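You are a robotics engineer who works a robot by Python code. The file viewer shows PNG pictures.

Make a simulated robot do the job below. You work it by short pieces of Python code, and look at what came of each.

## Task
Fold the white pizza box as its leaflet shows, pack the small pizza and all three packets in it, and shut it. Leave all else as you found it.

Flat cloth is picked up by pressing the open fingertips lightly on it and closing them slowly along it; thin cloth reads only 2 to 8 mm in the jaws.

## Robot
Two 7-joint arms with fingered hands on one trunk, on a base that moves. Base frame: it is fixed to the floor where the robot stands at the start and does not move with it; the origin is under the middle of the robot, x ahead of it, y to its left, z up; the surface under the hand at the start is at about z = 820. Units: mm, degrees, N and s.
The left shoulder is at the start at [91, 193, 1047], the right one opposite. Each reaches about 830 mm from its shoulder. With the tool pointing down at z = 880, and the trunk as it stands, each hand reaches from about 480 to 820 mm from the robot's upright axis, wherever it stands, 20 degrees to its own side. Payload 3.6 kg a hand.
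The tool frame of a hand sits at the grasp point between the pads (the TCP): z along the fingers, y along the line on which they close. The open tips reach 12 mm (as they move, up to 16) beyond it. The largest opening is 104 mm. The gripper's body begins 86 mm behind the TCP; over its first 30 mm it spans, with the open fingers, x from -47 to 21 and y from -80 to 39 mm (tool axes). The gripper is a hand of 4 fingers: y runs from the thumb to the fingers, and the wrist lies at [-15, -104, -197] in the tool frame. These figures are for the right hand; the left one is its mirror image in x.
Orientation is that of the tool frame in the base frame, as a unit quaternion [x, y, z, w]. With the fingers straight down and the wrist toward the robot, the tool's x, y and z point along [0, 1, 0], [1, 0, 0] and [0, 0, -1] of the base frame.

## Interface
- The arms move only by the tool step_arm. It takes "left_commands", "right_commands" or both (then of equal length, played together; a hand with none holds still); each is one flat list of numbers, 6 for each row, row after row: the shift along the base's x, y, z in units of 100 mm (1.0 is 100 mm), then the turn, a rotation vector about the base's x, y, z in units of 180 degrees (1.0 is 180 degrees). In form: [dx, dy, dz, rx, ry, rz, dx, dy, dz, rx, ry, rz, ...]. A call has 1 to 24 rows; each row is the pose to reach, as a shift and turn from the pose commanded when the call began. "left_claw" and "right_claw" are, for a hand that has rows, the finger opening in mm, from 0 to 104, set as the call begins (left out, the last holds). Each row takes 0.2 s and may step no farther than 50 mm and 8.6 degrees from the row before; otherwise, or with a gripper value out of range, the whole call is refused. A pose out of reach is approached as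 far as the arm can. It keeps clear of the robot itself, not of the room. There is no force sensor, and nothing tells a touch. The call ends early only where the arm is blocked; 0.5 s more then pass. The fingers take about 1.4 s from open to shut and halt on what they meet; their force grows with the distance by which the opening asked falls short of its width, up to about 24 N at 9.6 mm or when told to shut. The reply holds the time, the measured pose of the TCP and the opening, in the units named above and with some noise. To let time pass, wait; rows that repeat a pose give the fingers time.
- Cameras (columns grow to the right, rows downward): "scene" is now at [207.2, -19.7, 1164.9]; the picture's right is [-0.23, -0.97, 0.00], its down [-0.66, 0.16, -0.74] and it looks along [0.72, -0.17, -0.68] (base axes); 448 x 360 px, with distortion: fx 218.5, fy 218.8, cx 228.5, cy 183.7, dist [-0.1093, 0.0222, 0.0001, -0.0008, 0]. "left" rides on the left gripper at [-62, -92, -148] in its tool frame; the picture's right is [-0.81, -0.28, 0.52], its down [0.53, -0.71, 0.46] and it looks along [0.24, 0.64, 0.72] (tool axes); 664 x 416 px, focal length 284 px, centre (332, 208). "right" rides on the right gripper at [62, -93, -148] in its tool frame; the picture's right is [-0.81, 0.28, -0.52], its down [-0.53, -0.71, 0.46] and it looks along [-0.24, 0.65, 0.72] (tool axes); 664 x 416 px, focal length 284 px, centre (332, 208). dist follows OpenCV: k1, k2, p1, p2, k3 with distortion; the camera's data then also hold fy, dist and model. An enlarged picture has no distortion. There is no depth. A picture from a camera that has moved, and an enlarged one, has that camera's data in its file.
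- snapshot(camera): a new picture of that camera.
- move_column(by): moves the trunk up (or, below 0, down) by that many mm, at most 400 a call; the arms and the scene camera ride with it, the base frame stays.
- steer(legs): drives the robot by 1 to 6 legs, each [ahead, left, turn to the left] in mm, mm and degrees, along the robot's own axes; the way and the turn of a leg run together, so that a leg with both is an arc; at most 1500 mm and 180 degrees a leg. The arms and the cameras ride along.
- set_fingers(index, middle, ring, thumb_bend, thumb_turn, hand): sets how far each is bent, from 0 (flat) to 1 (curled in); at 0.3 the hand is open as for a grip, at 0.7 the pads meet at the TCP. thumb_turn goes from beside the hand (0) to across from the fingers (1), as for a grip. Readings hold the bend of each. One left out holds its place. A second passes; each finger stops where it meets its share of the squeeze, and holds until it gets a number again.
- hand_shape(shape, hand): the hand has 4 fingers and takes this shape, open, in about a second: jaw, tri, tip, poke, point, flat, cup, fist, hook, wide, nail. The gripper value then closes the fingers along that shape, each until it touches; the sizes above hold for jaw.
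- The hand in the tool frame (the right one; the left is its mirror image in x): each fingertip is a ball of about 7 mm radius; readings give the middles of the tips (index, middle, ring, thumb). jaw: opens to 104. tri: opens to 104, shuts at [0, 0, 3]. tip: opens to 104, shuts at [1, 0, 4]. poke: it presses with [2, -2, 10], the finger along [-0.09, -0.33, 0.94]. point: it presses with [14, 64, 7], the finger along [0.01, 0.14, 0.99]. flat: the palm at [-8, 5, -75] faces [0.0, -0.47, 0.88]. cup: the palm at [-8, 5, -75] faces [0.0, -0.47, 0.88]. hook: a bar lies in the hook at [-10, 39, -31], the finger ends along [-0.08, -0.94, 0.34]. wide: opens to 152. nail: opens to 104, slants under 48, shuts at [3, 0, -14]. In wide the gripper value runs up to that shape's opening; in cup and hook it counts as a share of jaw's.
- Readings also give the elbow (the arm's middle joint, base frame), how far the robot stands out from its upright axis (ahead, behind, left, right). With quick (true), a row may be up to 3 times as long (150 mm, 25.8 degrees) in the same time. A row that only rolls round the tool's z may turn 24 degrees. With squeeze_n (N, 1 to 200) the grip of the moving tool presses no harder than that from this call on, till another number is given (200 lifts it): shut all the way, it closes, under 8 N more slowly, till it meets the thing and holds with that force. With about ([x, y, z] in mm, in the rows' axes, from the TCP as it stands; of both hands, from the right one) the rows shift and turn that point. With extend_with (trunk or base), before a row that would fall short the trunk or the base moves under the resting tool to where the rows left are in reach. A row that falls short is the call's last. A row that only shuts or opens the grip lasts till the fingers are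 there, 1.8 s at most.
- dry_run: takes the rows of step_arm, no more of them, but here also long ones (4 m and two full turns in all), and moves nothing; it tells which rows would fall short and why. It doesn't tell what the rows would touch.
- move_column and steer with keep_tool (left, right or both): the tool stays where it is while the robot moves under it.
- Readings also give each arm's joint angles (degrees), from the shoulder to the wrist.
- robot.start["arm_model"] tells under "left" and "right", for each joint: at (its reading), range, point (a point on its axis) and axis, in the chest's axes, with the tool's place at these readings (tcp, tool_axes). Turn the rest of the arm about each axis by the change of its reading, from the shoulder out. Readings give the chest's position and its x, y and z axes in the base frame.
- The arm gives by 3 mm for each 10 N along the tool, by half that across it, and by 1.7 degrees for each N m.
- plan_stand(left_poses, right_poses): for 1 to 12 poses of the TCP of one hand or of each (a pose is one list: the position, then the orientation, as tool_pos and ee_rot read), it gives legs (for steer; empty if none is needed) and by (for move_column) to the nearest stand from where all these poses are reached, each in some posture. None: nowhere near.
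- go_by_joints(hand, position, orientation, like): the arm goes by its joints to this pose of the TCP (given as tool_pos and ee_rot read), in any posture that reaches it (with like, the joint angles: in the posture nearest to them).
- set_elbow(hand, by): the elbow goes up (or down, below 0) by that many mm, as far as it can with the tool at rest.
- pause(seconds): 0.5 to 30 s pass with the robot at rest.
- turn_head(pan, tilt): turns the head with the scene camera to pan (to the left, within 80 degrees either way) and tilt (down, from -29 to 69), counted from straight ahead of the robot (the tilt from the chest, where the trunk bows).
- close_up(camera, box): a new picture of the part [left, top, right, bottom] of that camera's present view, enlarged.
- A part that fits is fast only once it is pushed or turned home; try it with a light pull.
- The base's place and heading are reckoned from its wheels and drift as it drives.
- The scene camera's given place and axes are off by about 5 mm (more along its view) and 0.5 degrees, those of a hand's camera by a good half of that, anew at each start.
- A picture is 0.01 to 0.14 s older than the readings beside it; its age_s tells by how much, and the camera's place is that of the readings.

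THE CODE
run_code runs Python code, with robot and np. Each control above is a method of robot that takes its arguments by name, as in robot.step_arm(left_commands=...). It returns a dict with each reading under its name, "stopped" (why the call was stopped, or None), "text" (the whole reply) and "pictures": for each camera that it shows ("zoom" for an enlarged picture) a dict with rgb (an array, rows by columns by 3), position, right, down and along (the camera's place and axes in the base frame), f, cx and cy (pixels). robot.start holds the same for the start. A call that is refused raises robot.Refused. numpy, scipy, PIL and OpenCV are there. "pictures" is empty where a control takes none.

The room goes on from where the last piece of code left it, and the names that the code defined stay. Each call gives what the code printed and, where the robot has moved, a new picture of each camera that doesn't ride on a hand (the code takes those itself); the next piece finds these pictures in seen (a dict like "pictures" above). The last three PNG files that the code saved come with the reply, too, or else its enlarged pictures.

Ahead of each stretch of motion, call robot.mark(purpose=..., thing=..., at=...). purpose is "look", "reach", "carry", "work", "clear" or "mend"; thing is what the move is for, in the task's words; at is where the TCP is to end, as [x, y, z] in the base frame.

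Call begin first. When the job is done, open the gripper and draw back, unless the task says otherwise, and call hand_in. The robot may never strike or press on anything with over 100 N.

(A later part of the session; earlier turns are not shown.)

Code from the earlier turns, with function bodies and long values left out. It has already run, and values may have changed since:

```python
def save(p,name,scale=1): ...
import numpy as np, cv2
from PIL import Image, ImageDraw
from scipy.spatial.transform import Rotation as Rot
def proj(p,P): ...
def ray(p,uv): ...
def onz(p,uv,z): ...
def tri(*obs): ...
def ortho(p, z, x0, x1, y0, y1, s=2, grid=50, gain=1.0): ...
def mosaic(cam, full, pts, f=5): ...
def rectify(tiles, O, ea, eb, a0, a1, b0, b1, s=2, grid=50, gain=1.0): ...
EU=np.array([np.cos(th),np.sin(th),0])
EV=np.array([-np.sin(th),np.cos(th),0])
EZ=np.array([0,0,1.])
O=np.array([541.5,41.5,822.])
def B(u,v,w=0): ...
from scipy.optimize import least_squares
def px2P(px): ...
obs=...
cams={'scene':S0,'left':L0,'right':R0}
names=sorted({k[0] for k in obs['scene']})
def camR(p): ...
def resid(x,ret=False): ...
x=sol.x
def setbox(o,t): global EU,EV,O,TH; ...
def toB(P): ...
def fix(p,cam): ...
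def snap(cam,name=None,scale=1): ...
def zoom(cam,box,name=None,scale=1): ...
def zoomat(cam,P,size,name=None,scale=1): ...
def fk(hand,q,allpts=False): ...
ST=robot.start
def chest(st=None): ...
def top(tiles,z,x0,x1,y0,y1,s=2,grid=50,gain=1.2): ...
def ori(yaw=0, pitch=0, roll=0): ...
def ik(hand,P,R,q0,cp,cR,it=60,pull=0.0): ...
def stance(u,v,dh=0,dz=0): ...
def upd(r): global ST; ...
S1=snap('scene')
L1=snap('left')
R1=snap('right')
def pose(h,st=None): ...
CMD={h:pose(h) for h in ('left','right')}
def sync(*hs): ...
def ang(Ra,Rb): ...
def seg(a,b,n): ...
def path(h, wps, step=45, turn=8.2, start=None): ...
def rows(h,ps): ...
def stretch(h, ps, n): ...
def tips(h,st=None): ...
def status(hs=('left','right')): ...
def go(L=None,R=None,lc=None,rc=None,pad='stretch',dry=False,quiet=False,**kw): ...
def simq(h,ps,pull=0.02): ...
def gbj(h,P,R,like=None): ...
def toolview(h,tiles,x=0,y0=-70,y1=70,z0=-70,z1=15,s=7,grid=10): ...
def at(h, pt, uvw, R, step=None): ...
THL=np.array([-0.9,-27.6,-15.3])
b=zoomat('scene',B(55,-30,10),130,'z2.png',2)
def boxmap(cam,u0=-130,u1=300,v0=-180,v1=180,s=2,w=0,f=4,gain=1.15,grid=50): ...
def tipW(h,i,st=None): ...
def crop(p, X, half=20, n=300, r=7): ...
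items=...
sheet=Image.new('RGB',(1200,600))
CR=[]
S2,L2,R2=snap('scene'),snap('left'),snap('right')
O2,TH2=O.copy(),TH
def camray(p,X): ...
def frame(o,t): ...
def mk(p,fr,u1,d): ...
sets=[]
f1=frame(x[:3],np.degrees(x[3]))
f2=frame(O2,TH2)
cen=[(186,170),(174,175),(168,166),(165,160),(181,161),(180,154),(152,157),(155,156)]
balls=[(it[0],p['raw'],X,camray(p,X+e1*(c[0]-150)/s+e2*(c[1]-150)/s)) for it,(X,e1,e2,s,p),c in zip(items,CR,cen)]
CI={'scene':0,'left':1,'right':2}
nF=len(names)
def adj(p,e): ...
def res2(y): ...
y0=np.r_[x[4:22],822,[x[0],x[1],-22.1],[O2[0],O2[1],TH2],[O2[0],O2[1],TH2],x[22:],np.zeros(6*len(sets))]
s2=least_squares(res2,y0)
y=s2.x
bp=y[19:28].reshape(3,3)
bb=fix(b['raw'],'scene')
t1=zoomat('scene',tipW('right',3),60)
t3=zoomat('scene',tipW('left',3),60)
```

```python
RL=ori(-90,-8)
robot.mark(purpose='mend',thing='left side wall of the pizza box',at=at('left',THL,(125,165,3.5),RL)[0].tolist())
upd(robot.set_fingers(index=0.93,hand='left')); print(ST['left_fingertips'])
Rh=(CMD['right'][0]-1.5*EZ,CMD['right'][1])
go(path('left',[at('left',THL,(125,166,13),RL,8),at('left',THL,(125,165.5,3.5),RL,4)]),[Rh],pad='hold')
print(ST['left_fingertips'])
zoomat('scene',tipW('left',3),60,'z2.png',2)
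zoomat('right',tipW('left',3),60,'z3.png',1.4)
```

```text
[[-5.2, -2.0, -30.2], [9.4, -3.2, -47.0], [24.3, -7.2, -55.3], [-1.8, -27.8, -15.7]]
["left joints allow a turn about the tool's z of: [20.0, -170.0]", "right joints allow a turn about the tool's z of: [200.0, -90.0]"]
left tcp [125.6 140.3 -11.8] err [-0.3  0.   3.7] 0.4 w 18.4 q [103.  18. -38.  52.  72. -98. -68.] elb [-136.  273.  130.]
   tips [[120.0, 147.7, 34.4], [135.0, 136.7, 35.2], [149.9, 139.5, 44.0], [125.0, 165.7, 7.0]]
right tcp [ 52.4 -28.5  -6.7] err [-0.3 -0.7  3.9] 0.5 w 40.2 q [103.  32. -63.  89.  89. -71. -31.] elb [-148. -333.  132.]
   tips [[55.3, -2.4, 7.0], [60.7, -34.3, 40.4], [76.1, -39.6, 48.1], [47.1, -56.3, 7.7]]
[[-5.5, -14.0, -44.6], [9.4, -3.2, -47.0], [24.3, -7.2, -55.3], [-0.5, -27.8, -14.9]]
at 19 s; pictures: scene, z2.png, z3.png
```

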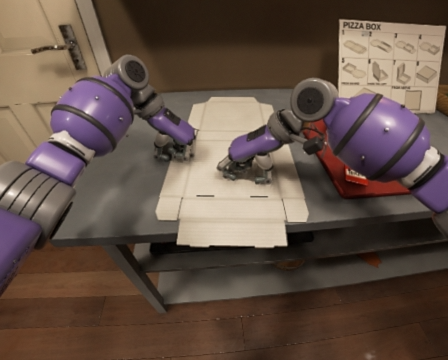

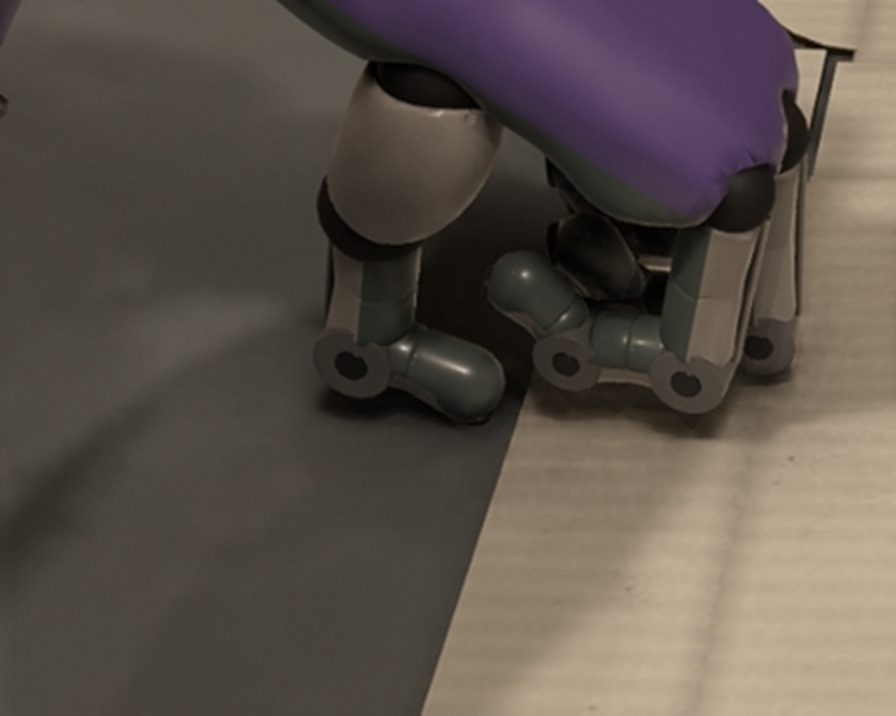

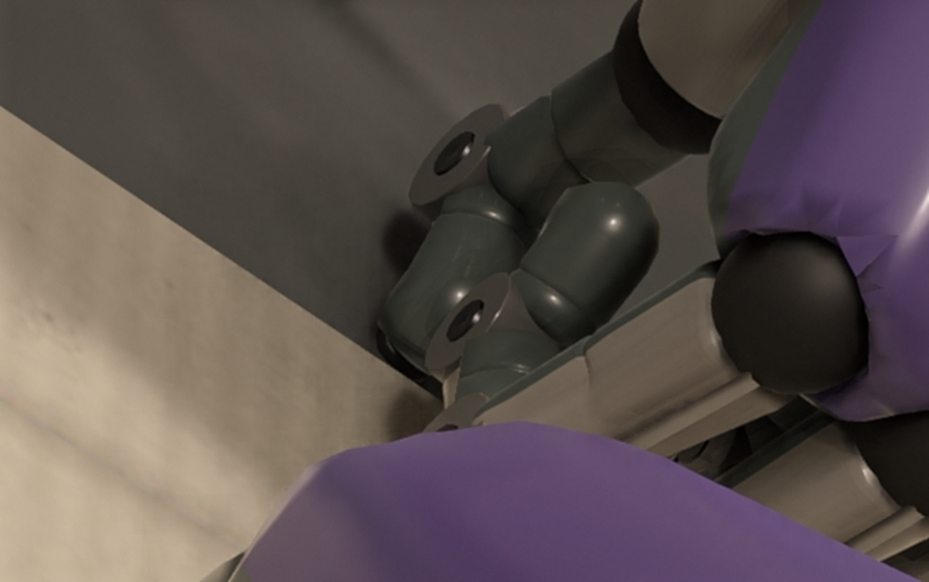

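```python
robot.mark(purpose='work',thing='left side wall of the pizza box',at=at('left',THL,(125,154,4.5),RL)[0].tolist())
go(path('left',[at('left',THL,(125,154,4.5),RL,3)]))
status(['right'])
zoomat('scene',tipW('left',3),60,'z2.png',2)
zoomat('left',B(110,150,0),90,'z3.png',1.4)
boxmap('scene').save('oa.png')
```

```text
["left joints allow a turn about the tool's z of: [20.0, -160.0]"]
left tcp [125.1 131.9 -13.7] err [-0.8  3.1  0.8] 0.6 w 19.2 q [104.  16. -39.  52.  71. -97. -67.] elb [-134.  267.  129.]
   tips [[119.5, 139.1, 32.5], [134.4, 128.1, 33.3], [149.3, 130.9, 42.2], [122.4, 158.6, 5.2]]
right tcp [ 53.3 -28.1  -5.2] err [ 0.6 -0.3  5.4] 0.5 w 40.6 q [103.  32. -63.  88.  89. -71. -31.] elb [-148. -333.  132.]
   tips [[56.2, -2.0, 8.5], [61.6, -33.9, 41.9], [77.0, -39.2, 49.6], [48.1, -55.9, 9.2]]
at 20 s; pictures: scene, z2.png, z3.png, oa.png
```

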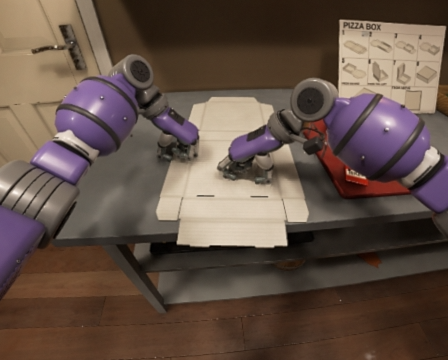

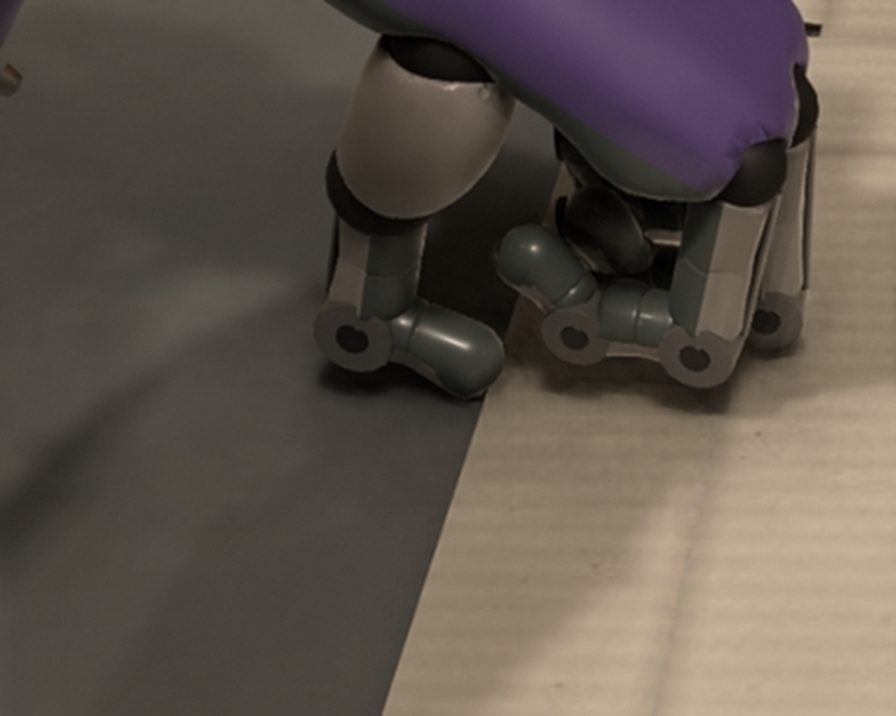

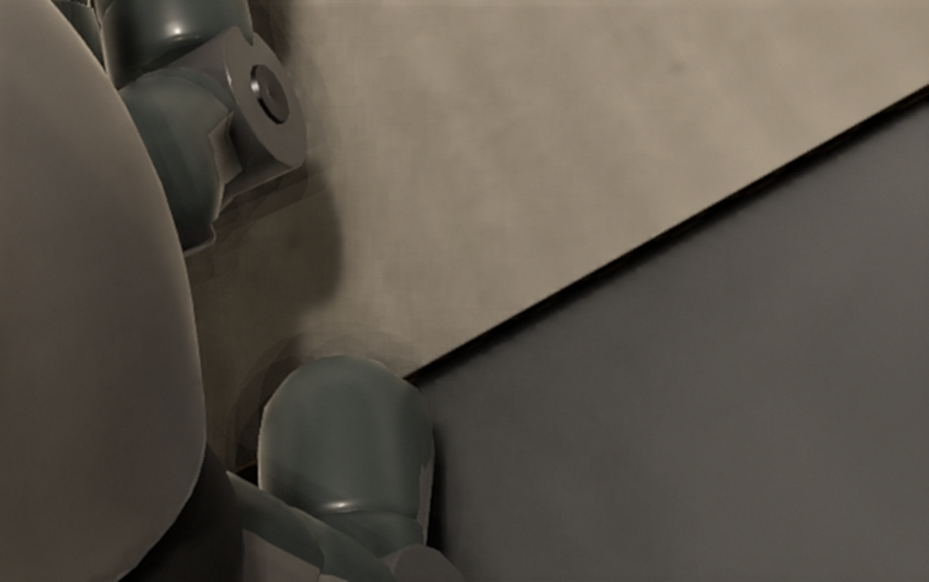

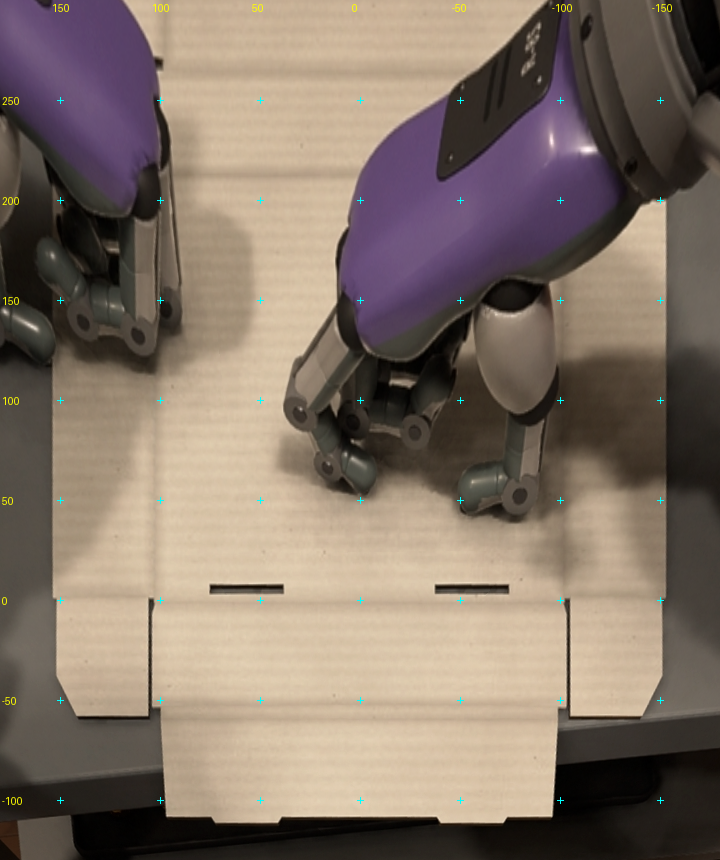

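```python
def arcL(ph,itf=4.5): 
    a=np.radians(ph); r=50.5-itf
    return at('left',THL,(125,102.5+5.6+r*np.cos(a),6+r*np.sin(a)),RL)
robot.mark(purpose='work',thing='left side wall of the pizza box',at=arcL(20)[0].tolist())
go([arcL(p) for p in (0,2,5,9,14,20)])
zoomat('scene',tipW('left',3),200,'z2.png',2)
zoomat('left',B(110,150,10),90,'z3.png',1.4)
```

```text
["left joints allow a turn about the tool's z of: [20.0, -130.0]"]
left tcp [127.2 126.7   3.4] err [1.3 0.6 0.7] 0.4 w 18.7 q [105.  16. -38.  52.  72. -98. -66.] elb [-130.  266.  139.]
   tips [[121.6, 134.1, 49.6], [136.5, 123.1, 50.4], [151.4, 125.9, 59.3], [124.5, 153.2, 22.4]]
at 22 s; pictures: scene, z2.png, z3.png
```

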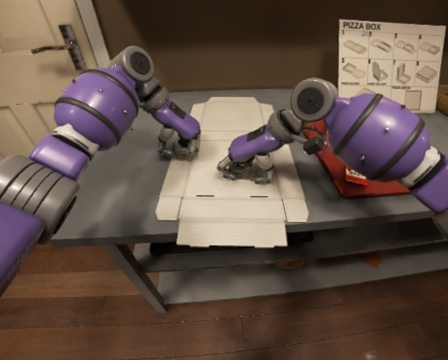

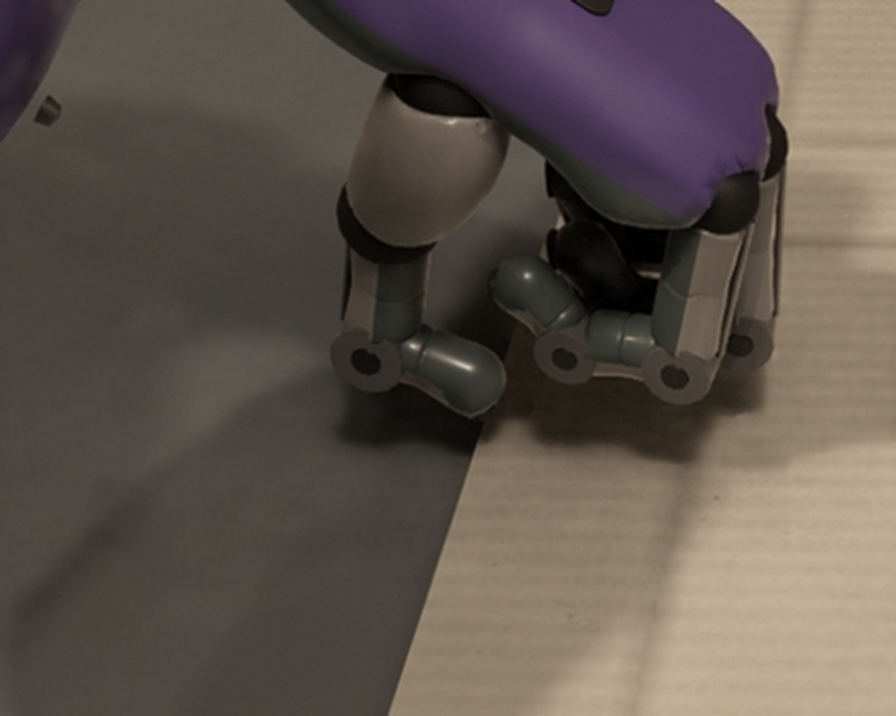

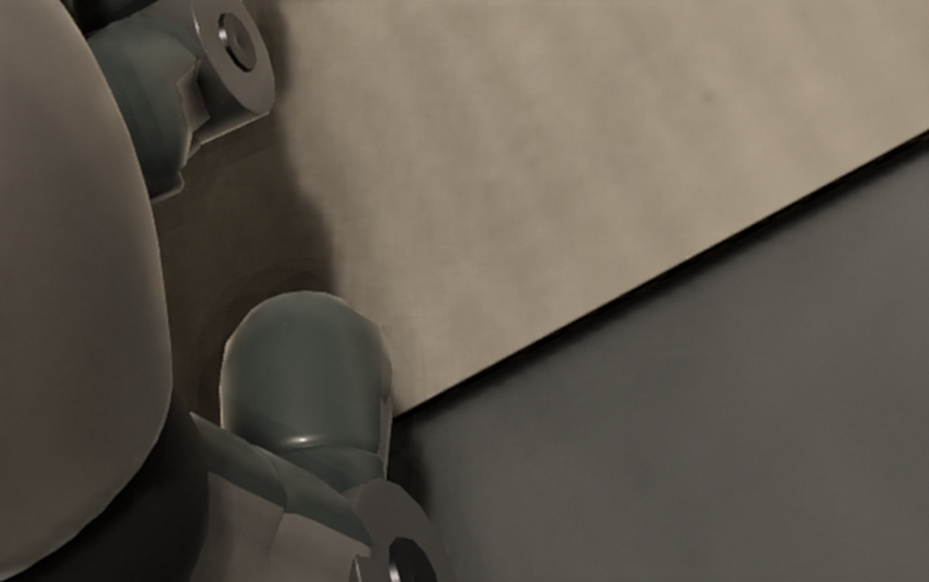

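```python
im=boxmap('scene',u0=-160,u1=20,v0=-330,v1=330,s=1.6,w=-2.5,f=4,gain=1.6); im.save('oa.png')
zoomat('left',B(20,150,0),45,'z3.png',1.4)
```

```text
at 22 s; pictures: oa.png, z3.png
```

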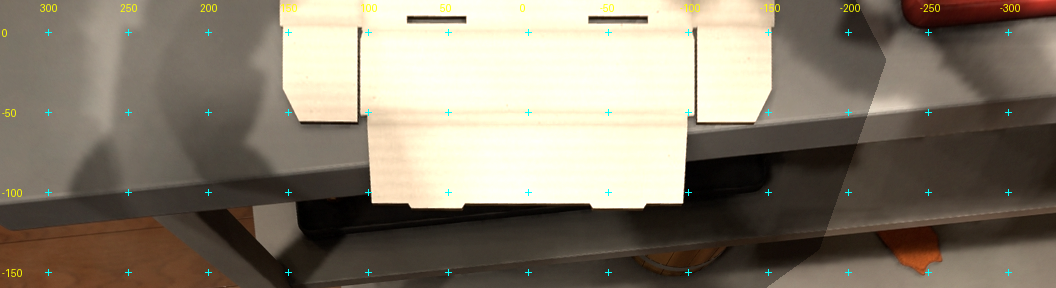

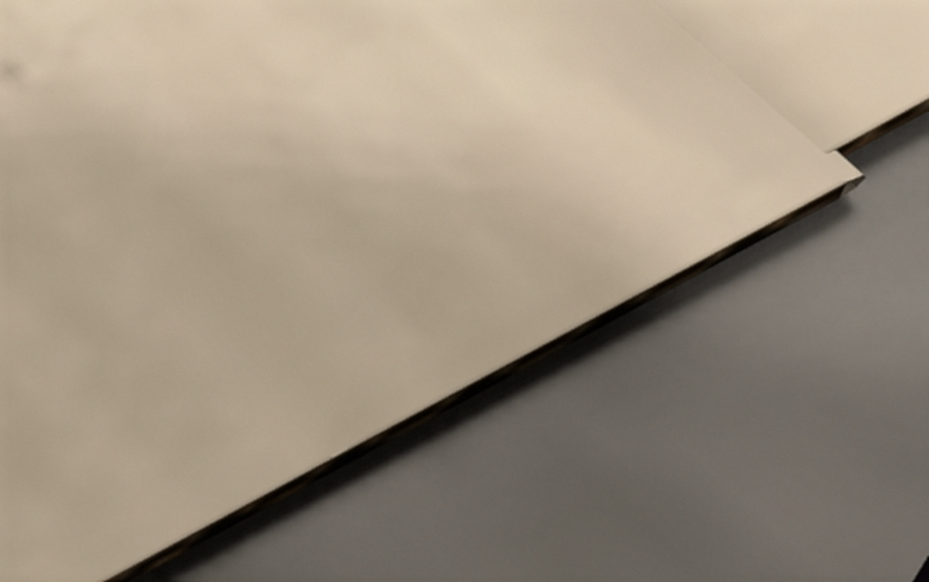

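```python
ims=[]
for cam in ('scene','left','right'):
    ims.append(boxmap(cam,u0=-30,u1=30,v0=60,v1=170,s=8,f=6,gain=1.1,grid=10))
sheet=Image.new('RGB',(880,480*3))
for i,im in enumerate(ims): sheet.paste(im,(0,480*i))
sheet.save('oa.png')
print([toB(snap(c)['position']) for c in ('scene','left','right')])
```

```text
[array([-300.66,    3.32,  339.81]), array([ 67.29, 194.04, 158.81]), array([ -26.67, -110.77,  145.22])]
at 22 s; pictures: oa.png
```

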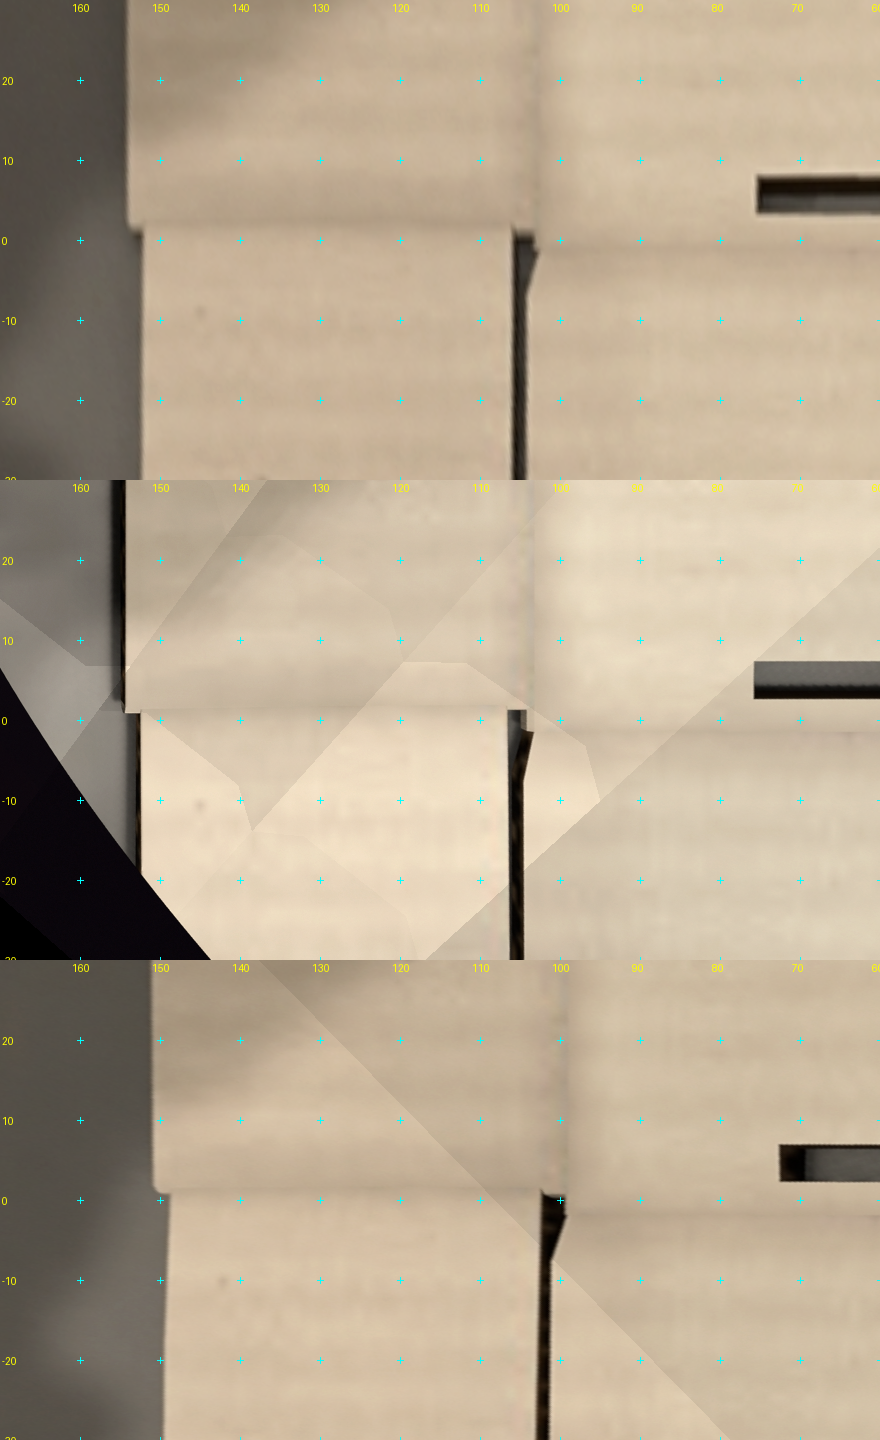

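```python
EDGE=B(-73.5,0,-2.5); THT=TH+5.8
_,TU,TV=frame(EDGE,THT)
def moved(ps,o1,t1,f=1.0,o0=None,t0=None):
    o0=O if o0 is None else o0; t0=TH if t0 is None else t0
    Rz=Rot.from_euler('z',(t1-t0)*f,degrees=True).as_matrix()
    return (o0+(o1-o0)*f+Rz@(ps[0]-o0),Rz@ps[1])
Onew=EDGE-18*TU; Onew[2]=O[2]
H0=(CMD['right'][0]+1.5*EZ,CMD['right'][1])
Hs=[moved(H0,Onew,THT,f) for f in np.linspace(0,1,9)[1:]]
simq('right',Hs)
robot.mark(purpose='work',thing='pizza box',at=Hs[-1][0].tolist())
go(path('left',[at('left',THL,(100,165,28),ori(-90,-4),20)]),Hs[:2])
boxmap('scene').save('oa.png')
```

```text
right end q [100.  40. -64. 109.  88. -70. -23.] min margin 35 max err 0.0 elbow [-175. -370.  125.]
["left joints allow a turn about the tool's z of: [40.0, -220.0]", "right joints allow a turn about the tool's z of: [190.0, -140.0]"]
left tcp [101.8 139.1  11.3] err [0.9 0.5 0.5] 0.5 w 18.7 q [ 100.   22.  -36.   63.   77. -100.  -62.] elb [-147.  296.  121.]
   tips [[96.4, 149.7, 56.9], [111.4, 138.9, 58.4], [126.3, 142.4, 66.9], [99.1, 166.8, 28.3]]
right tcp [ 30.8 -25.   -5.4] err [0.3 2.  3.7] 0.8 w 41.3 q [102.  34. -62.  94.  89. -71. -29.] elb [-158. -344.  127.]
   tips [[33.5, 3.5, 8.7], [39.2, -30.7, 41.6], [54.7, -35.8, 49.4], [26.2, -53.0, 8.9]]
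at 24 s; pictures: scene, oa.png
```

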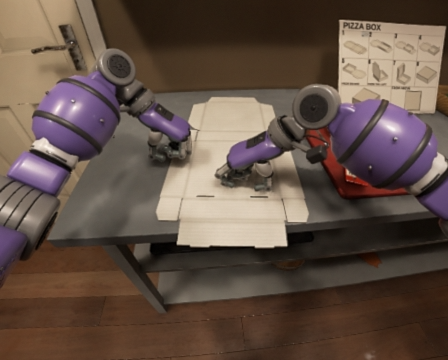

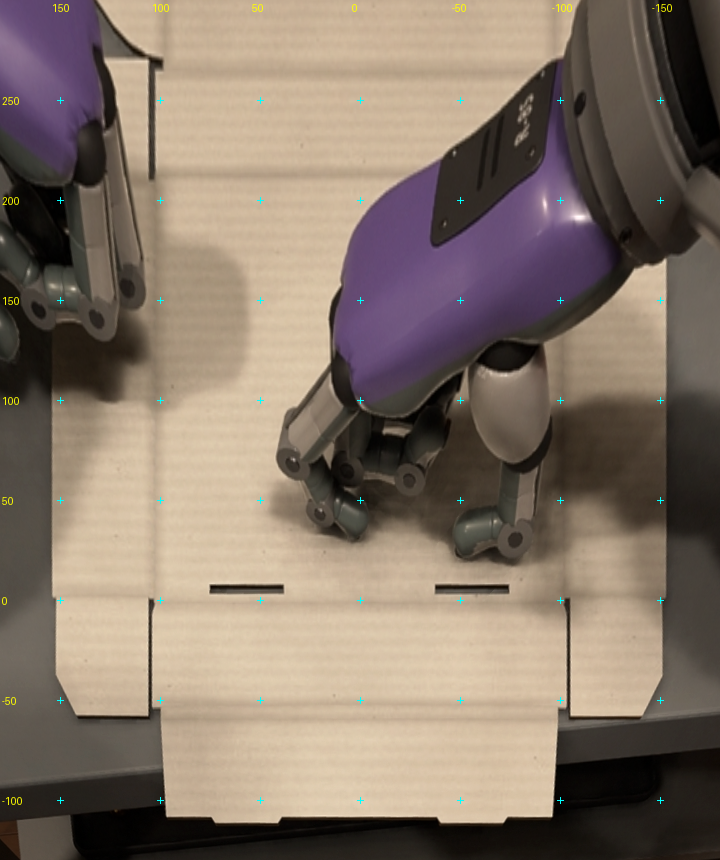

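```python
RR=ori(80,0)
robot.mark(purpose='mend',thing='base of the pizza box',at=B(110,-20,9).tolist())
go(R=path('right',[(B(40,-25,14),RR,20),(B(110,-20,26),RR,40)]),rc=104,quiet=True)
upd(robot.hand_shape(shape='jaw',hand='right')); print(ST['right_fingertips'])
go(R=path('right',[(B(110,-20,14),RR,12),(B(110,-20,8),RR,4)]))
H0=CMD['right']
Hs=[moved(H0,Onew,THT,f) for f in np.linspace(0,1,9)[1:]]
robot.mark(purpose='work',thing='pizza box',at=Hs[-1][0].tolist())
go(R=Hs[:2])
boxmap('scene').save('oa.png')
```

```text
["right joints allow a turn about the tool's z of: [180.0, -40.0]"]
[[5.9, 57.1, 2.9], [-10.6, 51.6, 5.4], [-28.4, 51.1, 1.8], [0.9, -60.0, 2.5]]
["right joints allow a turn about the tool's z of: [180.0, -40.0]"]
right tcp [110.  -19.1  11.9] err [0.  0.9 3.9] 0.4 w 102.1 q [109.  24. -62.  70.  91. -74. -40.] elb [-124. -292.  148.]
   tips [[114.1, 38.1, 9.3], [131.2, 37.6, 9.1], [148.6, 35.2, 11.2], [98.7, -78.0, 9.1]]
["right joints allow a turn about the tool's z of: [190.0, -50.0]"]
right tcp [ 87.  -16.5  11.1] err [-0.6  1.1  3.1] 0.9 w 102.7 q [107.  27. -63.  78.  91. -72. -36.] elb [-131. -306.  148.]
   tips [[90.2, 40.8, 9.0], [108.3, 41.8, 7.3], [124.6, 38.4, 10.8], [76.7, -75.6, 7.9]]
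at 28 s; pictures: scene, oa.png
```

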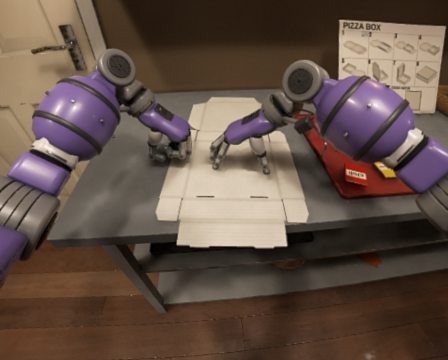

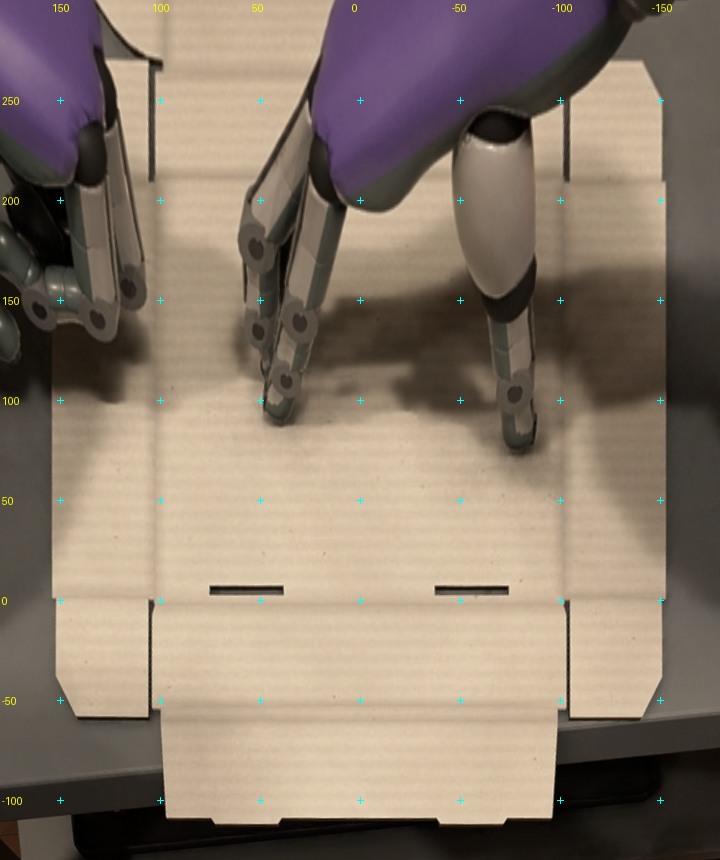

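```python
RR=ori(80,0)
robot.mark(purpose='mend',thing='base of the pizza box',at=B(110,-5,-9).tolist())
go(R=path('right',[(B(95,-12,20),RR,20),(B(110,-5,20),RR,40)]),quiet=True)
upd(robot.hand_shape(shape='wide',hand='right')); print(ST['right_fingertips'],ST['right_grip_width'])
zt=max(t[2] for t in ST['right_fingertips'])
go(R=path('right',[(B(110,-5,zt+11),RR,14),(B(110,-5,zt+3.5),RR,4)]))
zoomat('scene',B(110,0,20),260,'z1.png',2)
```

```text
["right joints allow a turn about the tool's z of: [170.0, -40.0]"]
[[5.6, 81.7, -13.8], [-10.9, 81.2, -12.7], [-27.7, 81.5, -14.5], [3.2, -83.3, -14.4]] 151.2
["right joints allow a turn about the tool's z of: [170.0, -40.0]"]
right tcp [108.8  -5.4  -6.5] err [-1.2 -0.4  2.7] 0.5 w 151.5 q [107.  22. -63.  69.  90. -72. -40.] elb [-122. -282.  146.]
   tips [[117.6, 76.8, 8.9], [133.2, 75.3, 8.1], [150.4, 71.4, 11.1], [93.2, -88.5, 7.7]]
at 31 s; pictures: scene, z1.png
```

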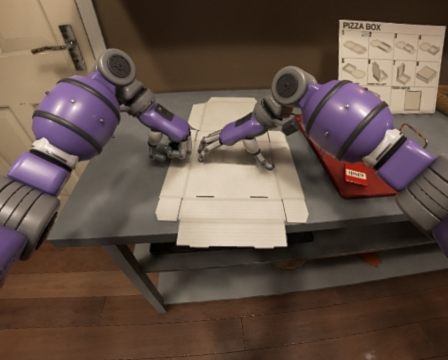

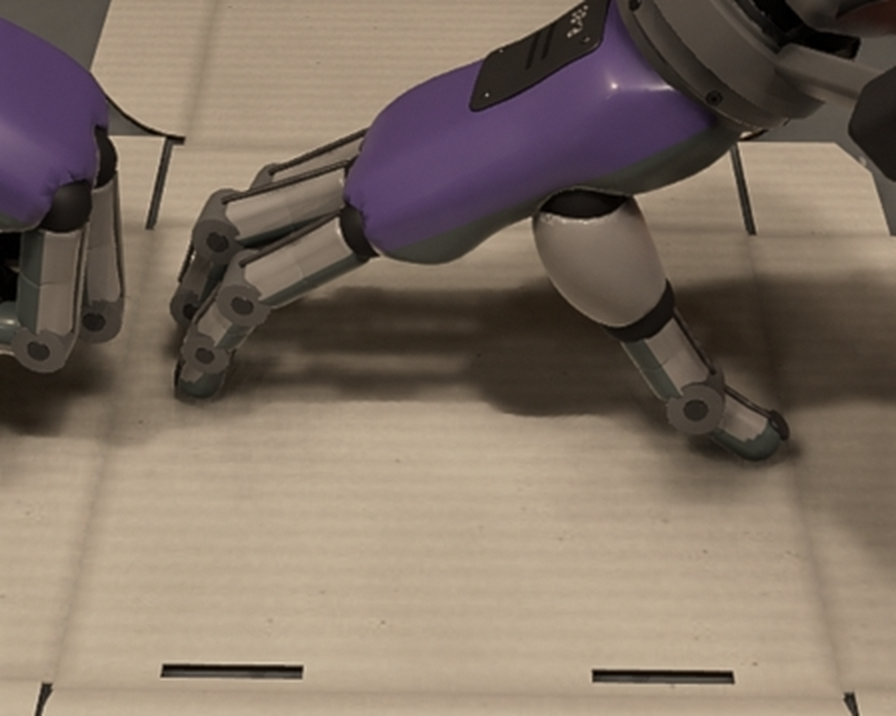

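```python
def Bn(u,v,w=0): return Onew+u*TU+v*TV+w*EZ
RLn=ori(-90+5.8,0)
go(path('left',[(Bn(3,176,30)-RLn@THL,RLn)]),path('right',[(B(110,-5,6),RR)]),pad='hold',quiet=True)
upd(robot.set_fingers(index=0.08,middle=0.08,ring=0.08,hand='right')); print(ST['right_fingertips']); status()
zoomat('scene',B(110,0,20),260,'z1.png',2)
```

```text
["left joints allow a turn about the tool's z of: [170.0, -50.0]", "right joints allow a turn about the tool's z of: [170.0, -40.0]"]
[[9.1, 86.8, -14.9], [-10.8, 83.6, -4.9], [-30.2, 87.5, -13.8], [-0.2, -83.3, -14.9]]
left tcp [-101.7  145.5   14.6] err [ 0.8 -0.7 -0.1] 0.2 w 18.7 q [ 68.  44. -20. 124.  88. -96. -30.] elb [-282.  404.   47.]
   tips [[-108.6, 158.8, 59.3], [-92.7, 149.5, 61.7], [-78.3, 154.9, 70.0], [-107.1, 174.0, 29.6]]
right tcp [109.7  -3.9   6.6] err [-0.3  1.1  0.6] 0.1 w 155.7 q [108.  22. -63.  69.  90. -73. -39.] elb [-124. -281.  150.]
   tips [[115.7, 83.2, 21.7], [134.8, 76.6, 11.7], [154.6, 77.1, 20.6], [95.6, -86.0, 21.4]]
at 33 s; pictures: scene, z1.png
```

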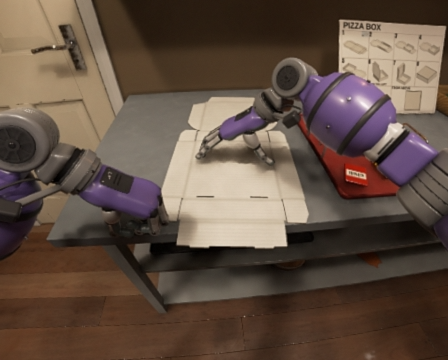

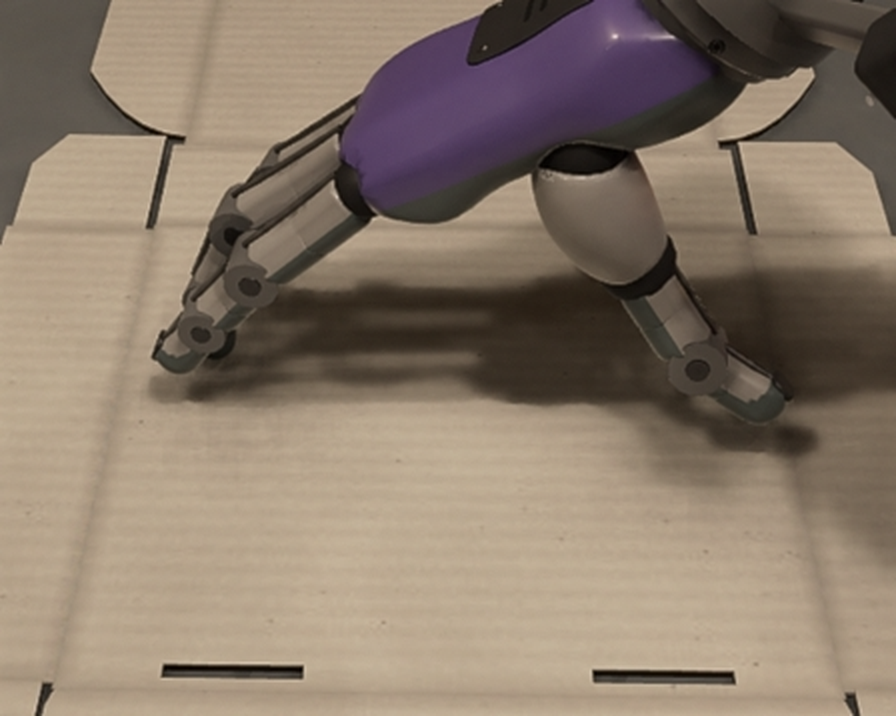

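```python
RR=ori(80,3.4); MID=np.array([-5.5,0,-9.9])
go(R=path('right',[at('right',MID,(115,-4,10),RR,7),at('right',MID,(115,-4,5.5),RR,4)]))
H0=CMD['right']
Hs=[moved(H0,Onew,THT,f) for f in np.linspace(0,1,9)[1:]]
robot.mark(purpose='work',thing='pizza box',at=Hs[-1][0].tolist())
go(R=Hs[:2])
boxmap('scene').save('oa.png')
```

```text
["right joints allow a turn about the tool's z of: [180.0, -40.0]"]
right tcp [110.1  -1.8  -4.4] err [0.5 0.7 0. ] 0.2 w 156.8 q [106.  23. -61.  70.  91. -71. -41.] elb [-127. -287.  139.]
   tips [[115.0, 85.3, 15.4], [137.2, 89.1, 9.9], [155.3, 79.3, 15.2], [96.5, -85.1, 7.0]]
["right joints allow a turn about the tool's z of: [190.0, -50.0]"]
right tcp [86.6 -0.2 -3.5] err [-0.3 -0.   0.9] 0.4 w 157.0 q [104.  25. -61.  77.  90. -70. -38.] elb [-133. -301.  131.]
   tips [[89.4, 87.1, 16.1], [111.4, 91.5, 11.7], [129.9, 81.9, 16.1], [74.8, -83.8, 8.0]]
at 35 s; pictures: scene, oa.png
```

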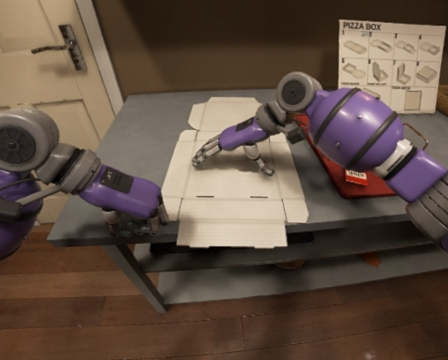

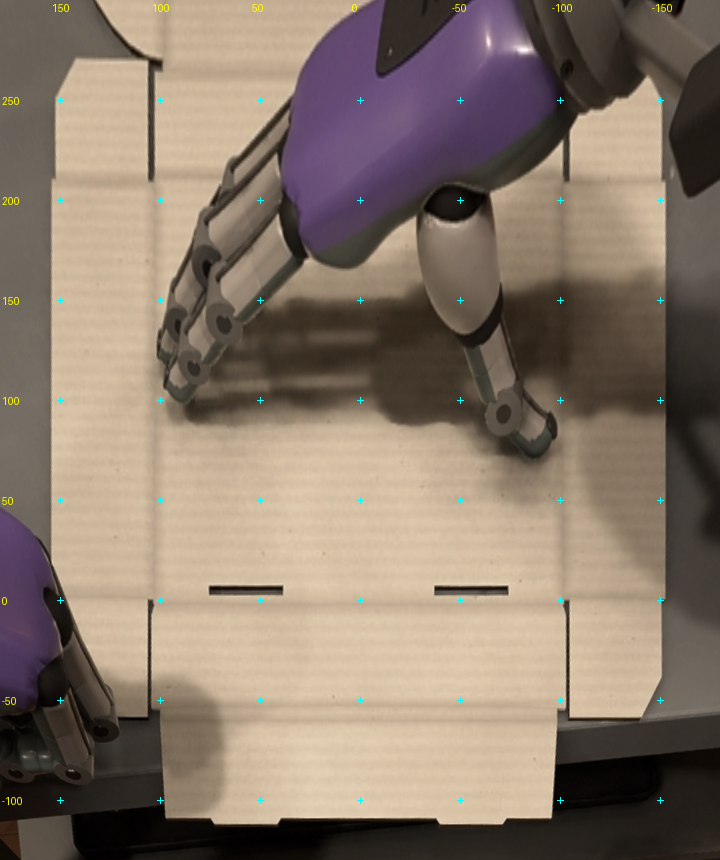

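```python
ft=np.array(ST['right_fingertips']); print(ft)
pt=np.degrees(np.arctan2(ft[1,2]-ft[3,2],ft[1,1]-ft[3,1])); MID=(ft[1]+ft[3])/2; print(pt)
RR=ori(81.5,pt)
go(R=path('right',[at('right',MID,(93,3,3.5),RR,3)]))
print(ST['right_fingertips'])
```

```text
[[ 10.2  87.6 -14.8]
 [-10.9  95.   -9.8]
 [-30.6  88.6 -14.5]
 [ -0.9 -83.7 -16.1]]
2.019104514033062
["right joints allow a turn about the tool's z of: [190.0, -50.0]"]
right tcp [86.7 -0.5 -5.9] err [0.3 0.7 3.8] 0.3 w 157.2 q [105.  25. -63.  76.  91. -71. -38.] elb [-134. -295.  135.]
   tips [[89.3, 87.1, 12.0], [111.8, 92.7, 7.7], [129.9, 82.1, 11.6], [75.4, -84.0, 7.4]]
[[10.2, 87.6, -14.8], [-11.2, 96.3, -10.3], [-30.6, 88.6, -14.5], [-0.9, -83.7, -16.1]]
at 36 s; pictures: scene
```

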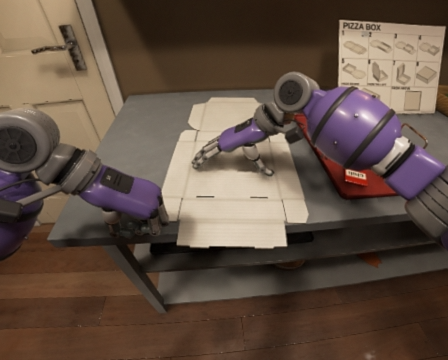

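```python
H0=CMD['right']
Hs=[moved(H0,Onew,THT,f) for f in np.linspace(0,1,9)[1:]]
robot.mark(purpose='work',thing='pizza box',at=Hs[-1][0].tolist())
go(R=Hs[:2])
boxmap('scene').save('oa.png')
```

```text
["right joints allow a turn about the tool's z of: [210.0, -70.0]"]
right tcp [64.8  1.3 -6.8] err [1.3 0.8 2.9] 0.4 w 157.2 q [104.  27. -63.  83.  90. -70. -34.] elb [-136. -310.  128.]
   tips [[65.9, 88.9, 11.0], [88.0, 93.2, 6.6], [106.5, 84.6, 10.8], [54.8, -82.4, 6.5]]
at 37 s; pictures: scene, oa.png
```

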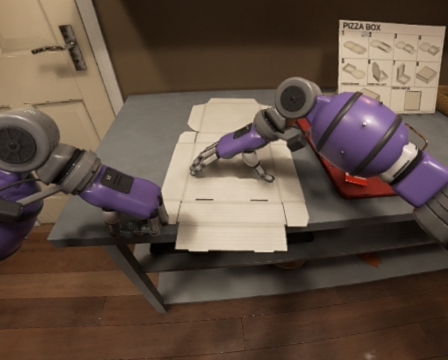

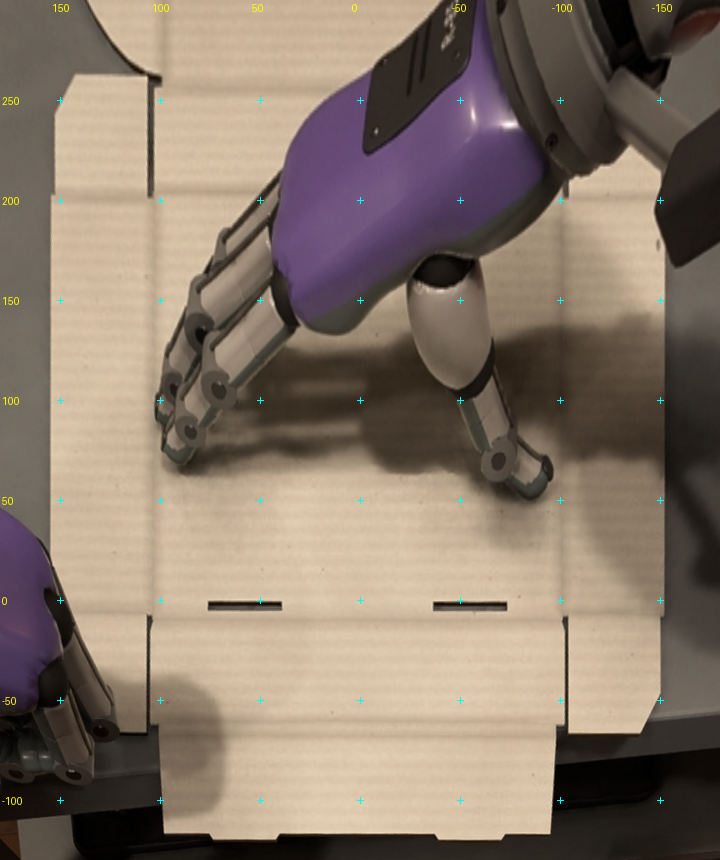

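```python
setbox(B(-8.2,0.7),TH+0.05)
H0=(CMD['right'][0]-4*EZ,CMD['right'][1])
Hs=[moved(H0,Onew,THT,f) for f in np.linspace(0,1,9)[1:]]
go(R=[H0]+Hs[:2])
boxmap('scene').save('oa.png')
```

```text
["right joints allow a turn about the tool's z of: [200.0, -120.0]"]
right tcp [52.   1.9 -8.1] err [1.  1.  5.6] 0.4 w 157.3 q [103.  29. -63.  88.  89. -70. -32.] elb [-139. -319.  127.]
   tips [[50.4, 89.6, 9.3], [71.6, 97.4, 6.2], [91.1, 86.5, 9.2], [45.4, -82.5, 5.8]]
at 38 s; pictures: scene, oa.png
```

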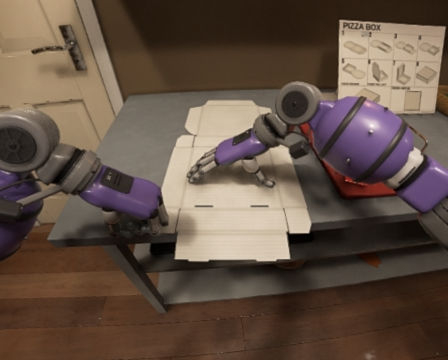

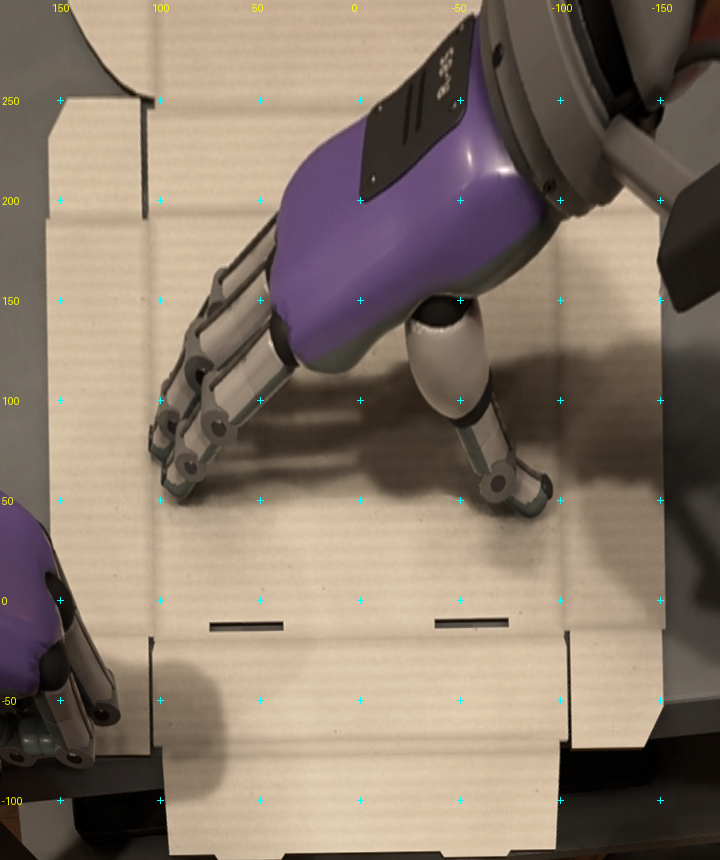

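```python
from scipy import ndimage as ndi
def slots(cam='scene',du=0,dv=0,set_=True,win=22):
    out=[]; full=snap(cam)
    for s in (1,-1):
        c=np.array([5.7+du,56.2*s+dv]); u0,u1,v0,v1=c[0]-win,c[0]+win,c[1]-32,c[1]+32
        p=zoomat(cam,B(*c),100); g=np.array(rectify([p],O,EU,EV,u0,u1,v0,v1,4,0)).mean(2)
        lab,n=ndi.label(g<0.62*np.median(g)); best=None
        for i,sl in enumerate(ndi.find_objects(lab)):
            yy,xx=np.nonzero(lab==i+1); wv=(xx.max()-xx.min())/4; wu=(yy.max()-yy.min())/4
            if 32<wv<41 and wu<11 and len(xx)>900: best=(u1-yy.mean()/4,v1-xx.mean()/4)
        out.append(best)
    if None in out: print('slots',out); return None
    a,b=np.array(out); dt=np.degrees(np.arctan2(-(a-b)[0],(a-b)[1])); m=(a+b)/2
    o=B(*m); t=TH+dt; o=o-5.7*frame(o,t)[1]
    print('box shift',toB(o)[:2].round(1),'turn',round(dt,2),'slot gap',round(np.linalg.norm(a-b),1),'| edge at u',round(float((EDGE-o)@TU),1),'vs table',round(t-THT,1))
    if set_: setbox(o,t)
    return o,t
slots(du=-17)
H0=(CMD['right'][0]-1*EZ,CMD['right'][1])
Hs=[moved(H0,Onew,THT,f) for f in np.linspace(0,1.08,8)[1:]]
go(R=Hs)
setbox(Onew,THT); slots()
boxmap('scene').save('oa.png')
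```

```text
box shift [-17.9   0.6] turn 0.94 slot gap 112.9 | edge at u -47.3 vs table -4.8
["right joints allow a turn about the tool's z of: [170.0, -160.0]"]
right tcp [-1.4  3.4 -8.3] err [0.6 0.1 6.4] 0.5 w 157.3 q [100.  35. -64. 105.  88. -70. -26.] elb [-140. -347.  118.]
   tips [[-9.0, 90.7, 9.4], [9.4, 98.4, 5.7], [31.9, 90.5, 9.4], [-1.3, -81.0, 4.8]]
box shift [-3.5  0.7] turn 0.02 slot gap 112.9 | edge at u 21.5 vs table 0.0
at 40 s; pictures: scene, oa.png
```

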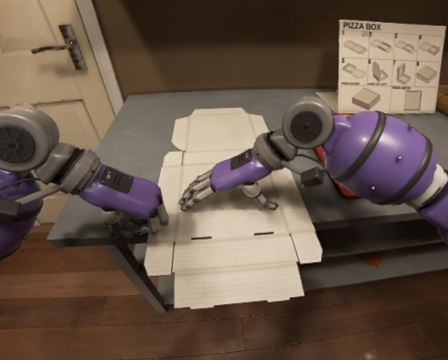

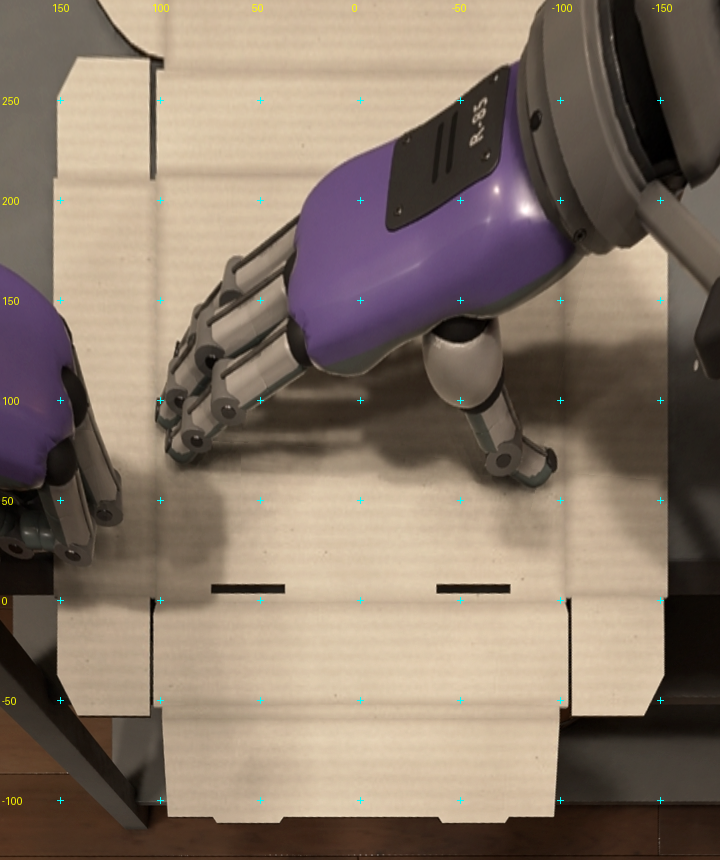

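```python
RL=ori(-90,25)
Hr=(CMD['right'][0]+4*EZ,CMD['right'][1]); sh=18*EU-48*EV
Rp=path('right',[(Hr[0]+12*EZ,Hr[1],16),(Hr[0]+12*EZ+sh,Hr[1],30),(Hr[0]+4*EZ+sh,Hr[1],8),(Hr[0]-1*EZ+sh,Hr[1],5)])
Lp=path('left',[at('left',THL,(6,175,10),ori(-90,18),20),at('left',THL,(6,170,-13),RL,14),at('left',THL,(6,144,-13),RL,13)])
simq('left',Lp)
robot.mark(purpose='reach',thing='left side wall of the pizza box',at=Lp[-1][0].tolist())
go(Lp,Rp,pad='hold')
zoomat('scene',B(6,140,0),200,'z1.png',2); snap('left','l.png',1.3)
```

```text
left end q [ 49.  43. -11. 120.  99. -76. -49.] min margin 20 max err 0.0 elbow [-209.  426.    8.]
["left joints allow a turn about the tool's z of: [160.0, -60.0]", "right joints allow a turn about the tool's z of: [180.0, -150.0]"]
left tcp [  7.  111.1 -15. ] err [ 0.1 -1.4  0.2] 0.1 w 18.7 q [ 49.  39.  -8. 120.  97. -80. -48.] elb [-209.  409.   -7.]
   tips [[1.4, 142.6, 19.5], [16.3, 133.9, 26.3], [31.2, 141.0, 32.2], [4.3, 143.6, -13.7]]
right tcp [ 84.3 -49.3  -7.2] err [-0.8 -0.5  4.5] 0.2 w 157.3 q [ 99.  39. -61. 101.  93. -72. -35.] elb [-115. -355.  126.]
   tips [[83.8, 38.3, 10.9], [106.1, 45.0, 5.3], [124.5, 34.8, 10.7], [75.5, -134.1, 6.3]]
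at 42 s; pictures: scene, z1.png, l.png
```

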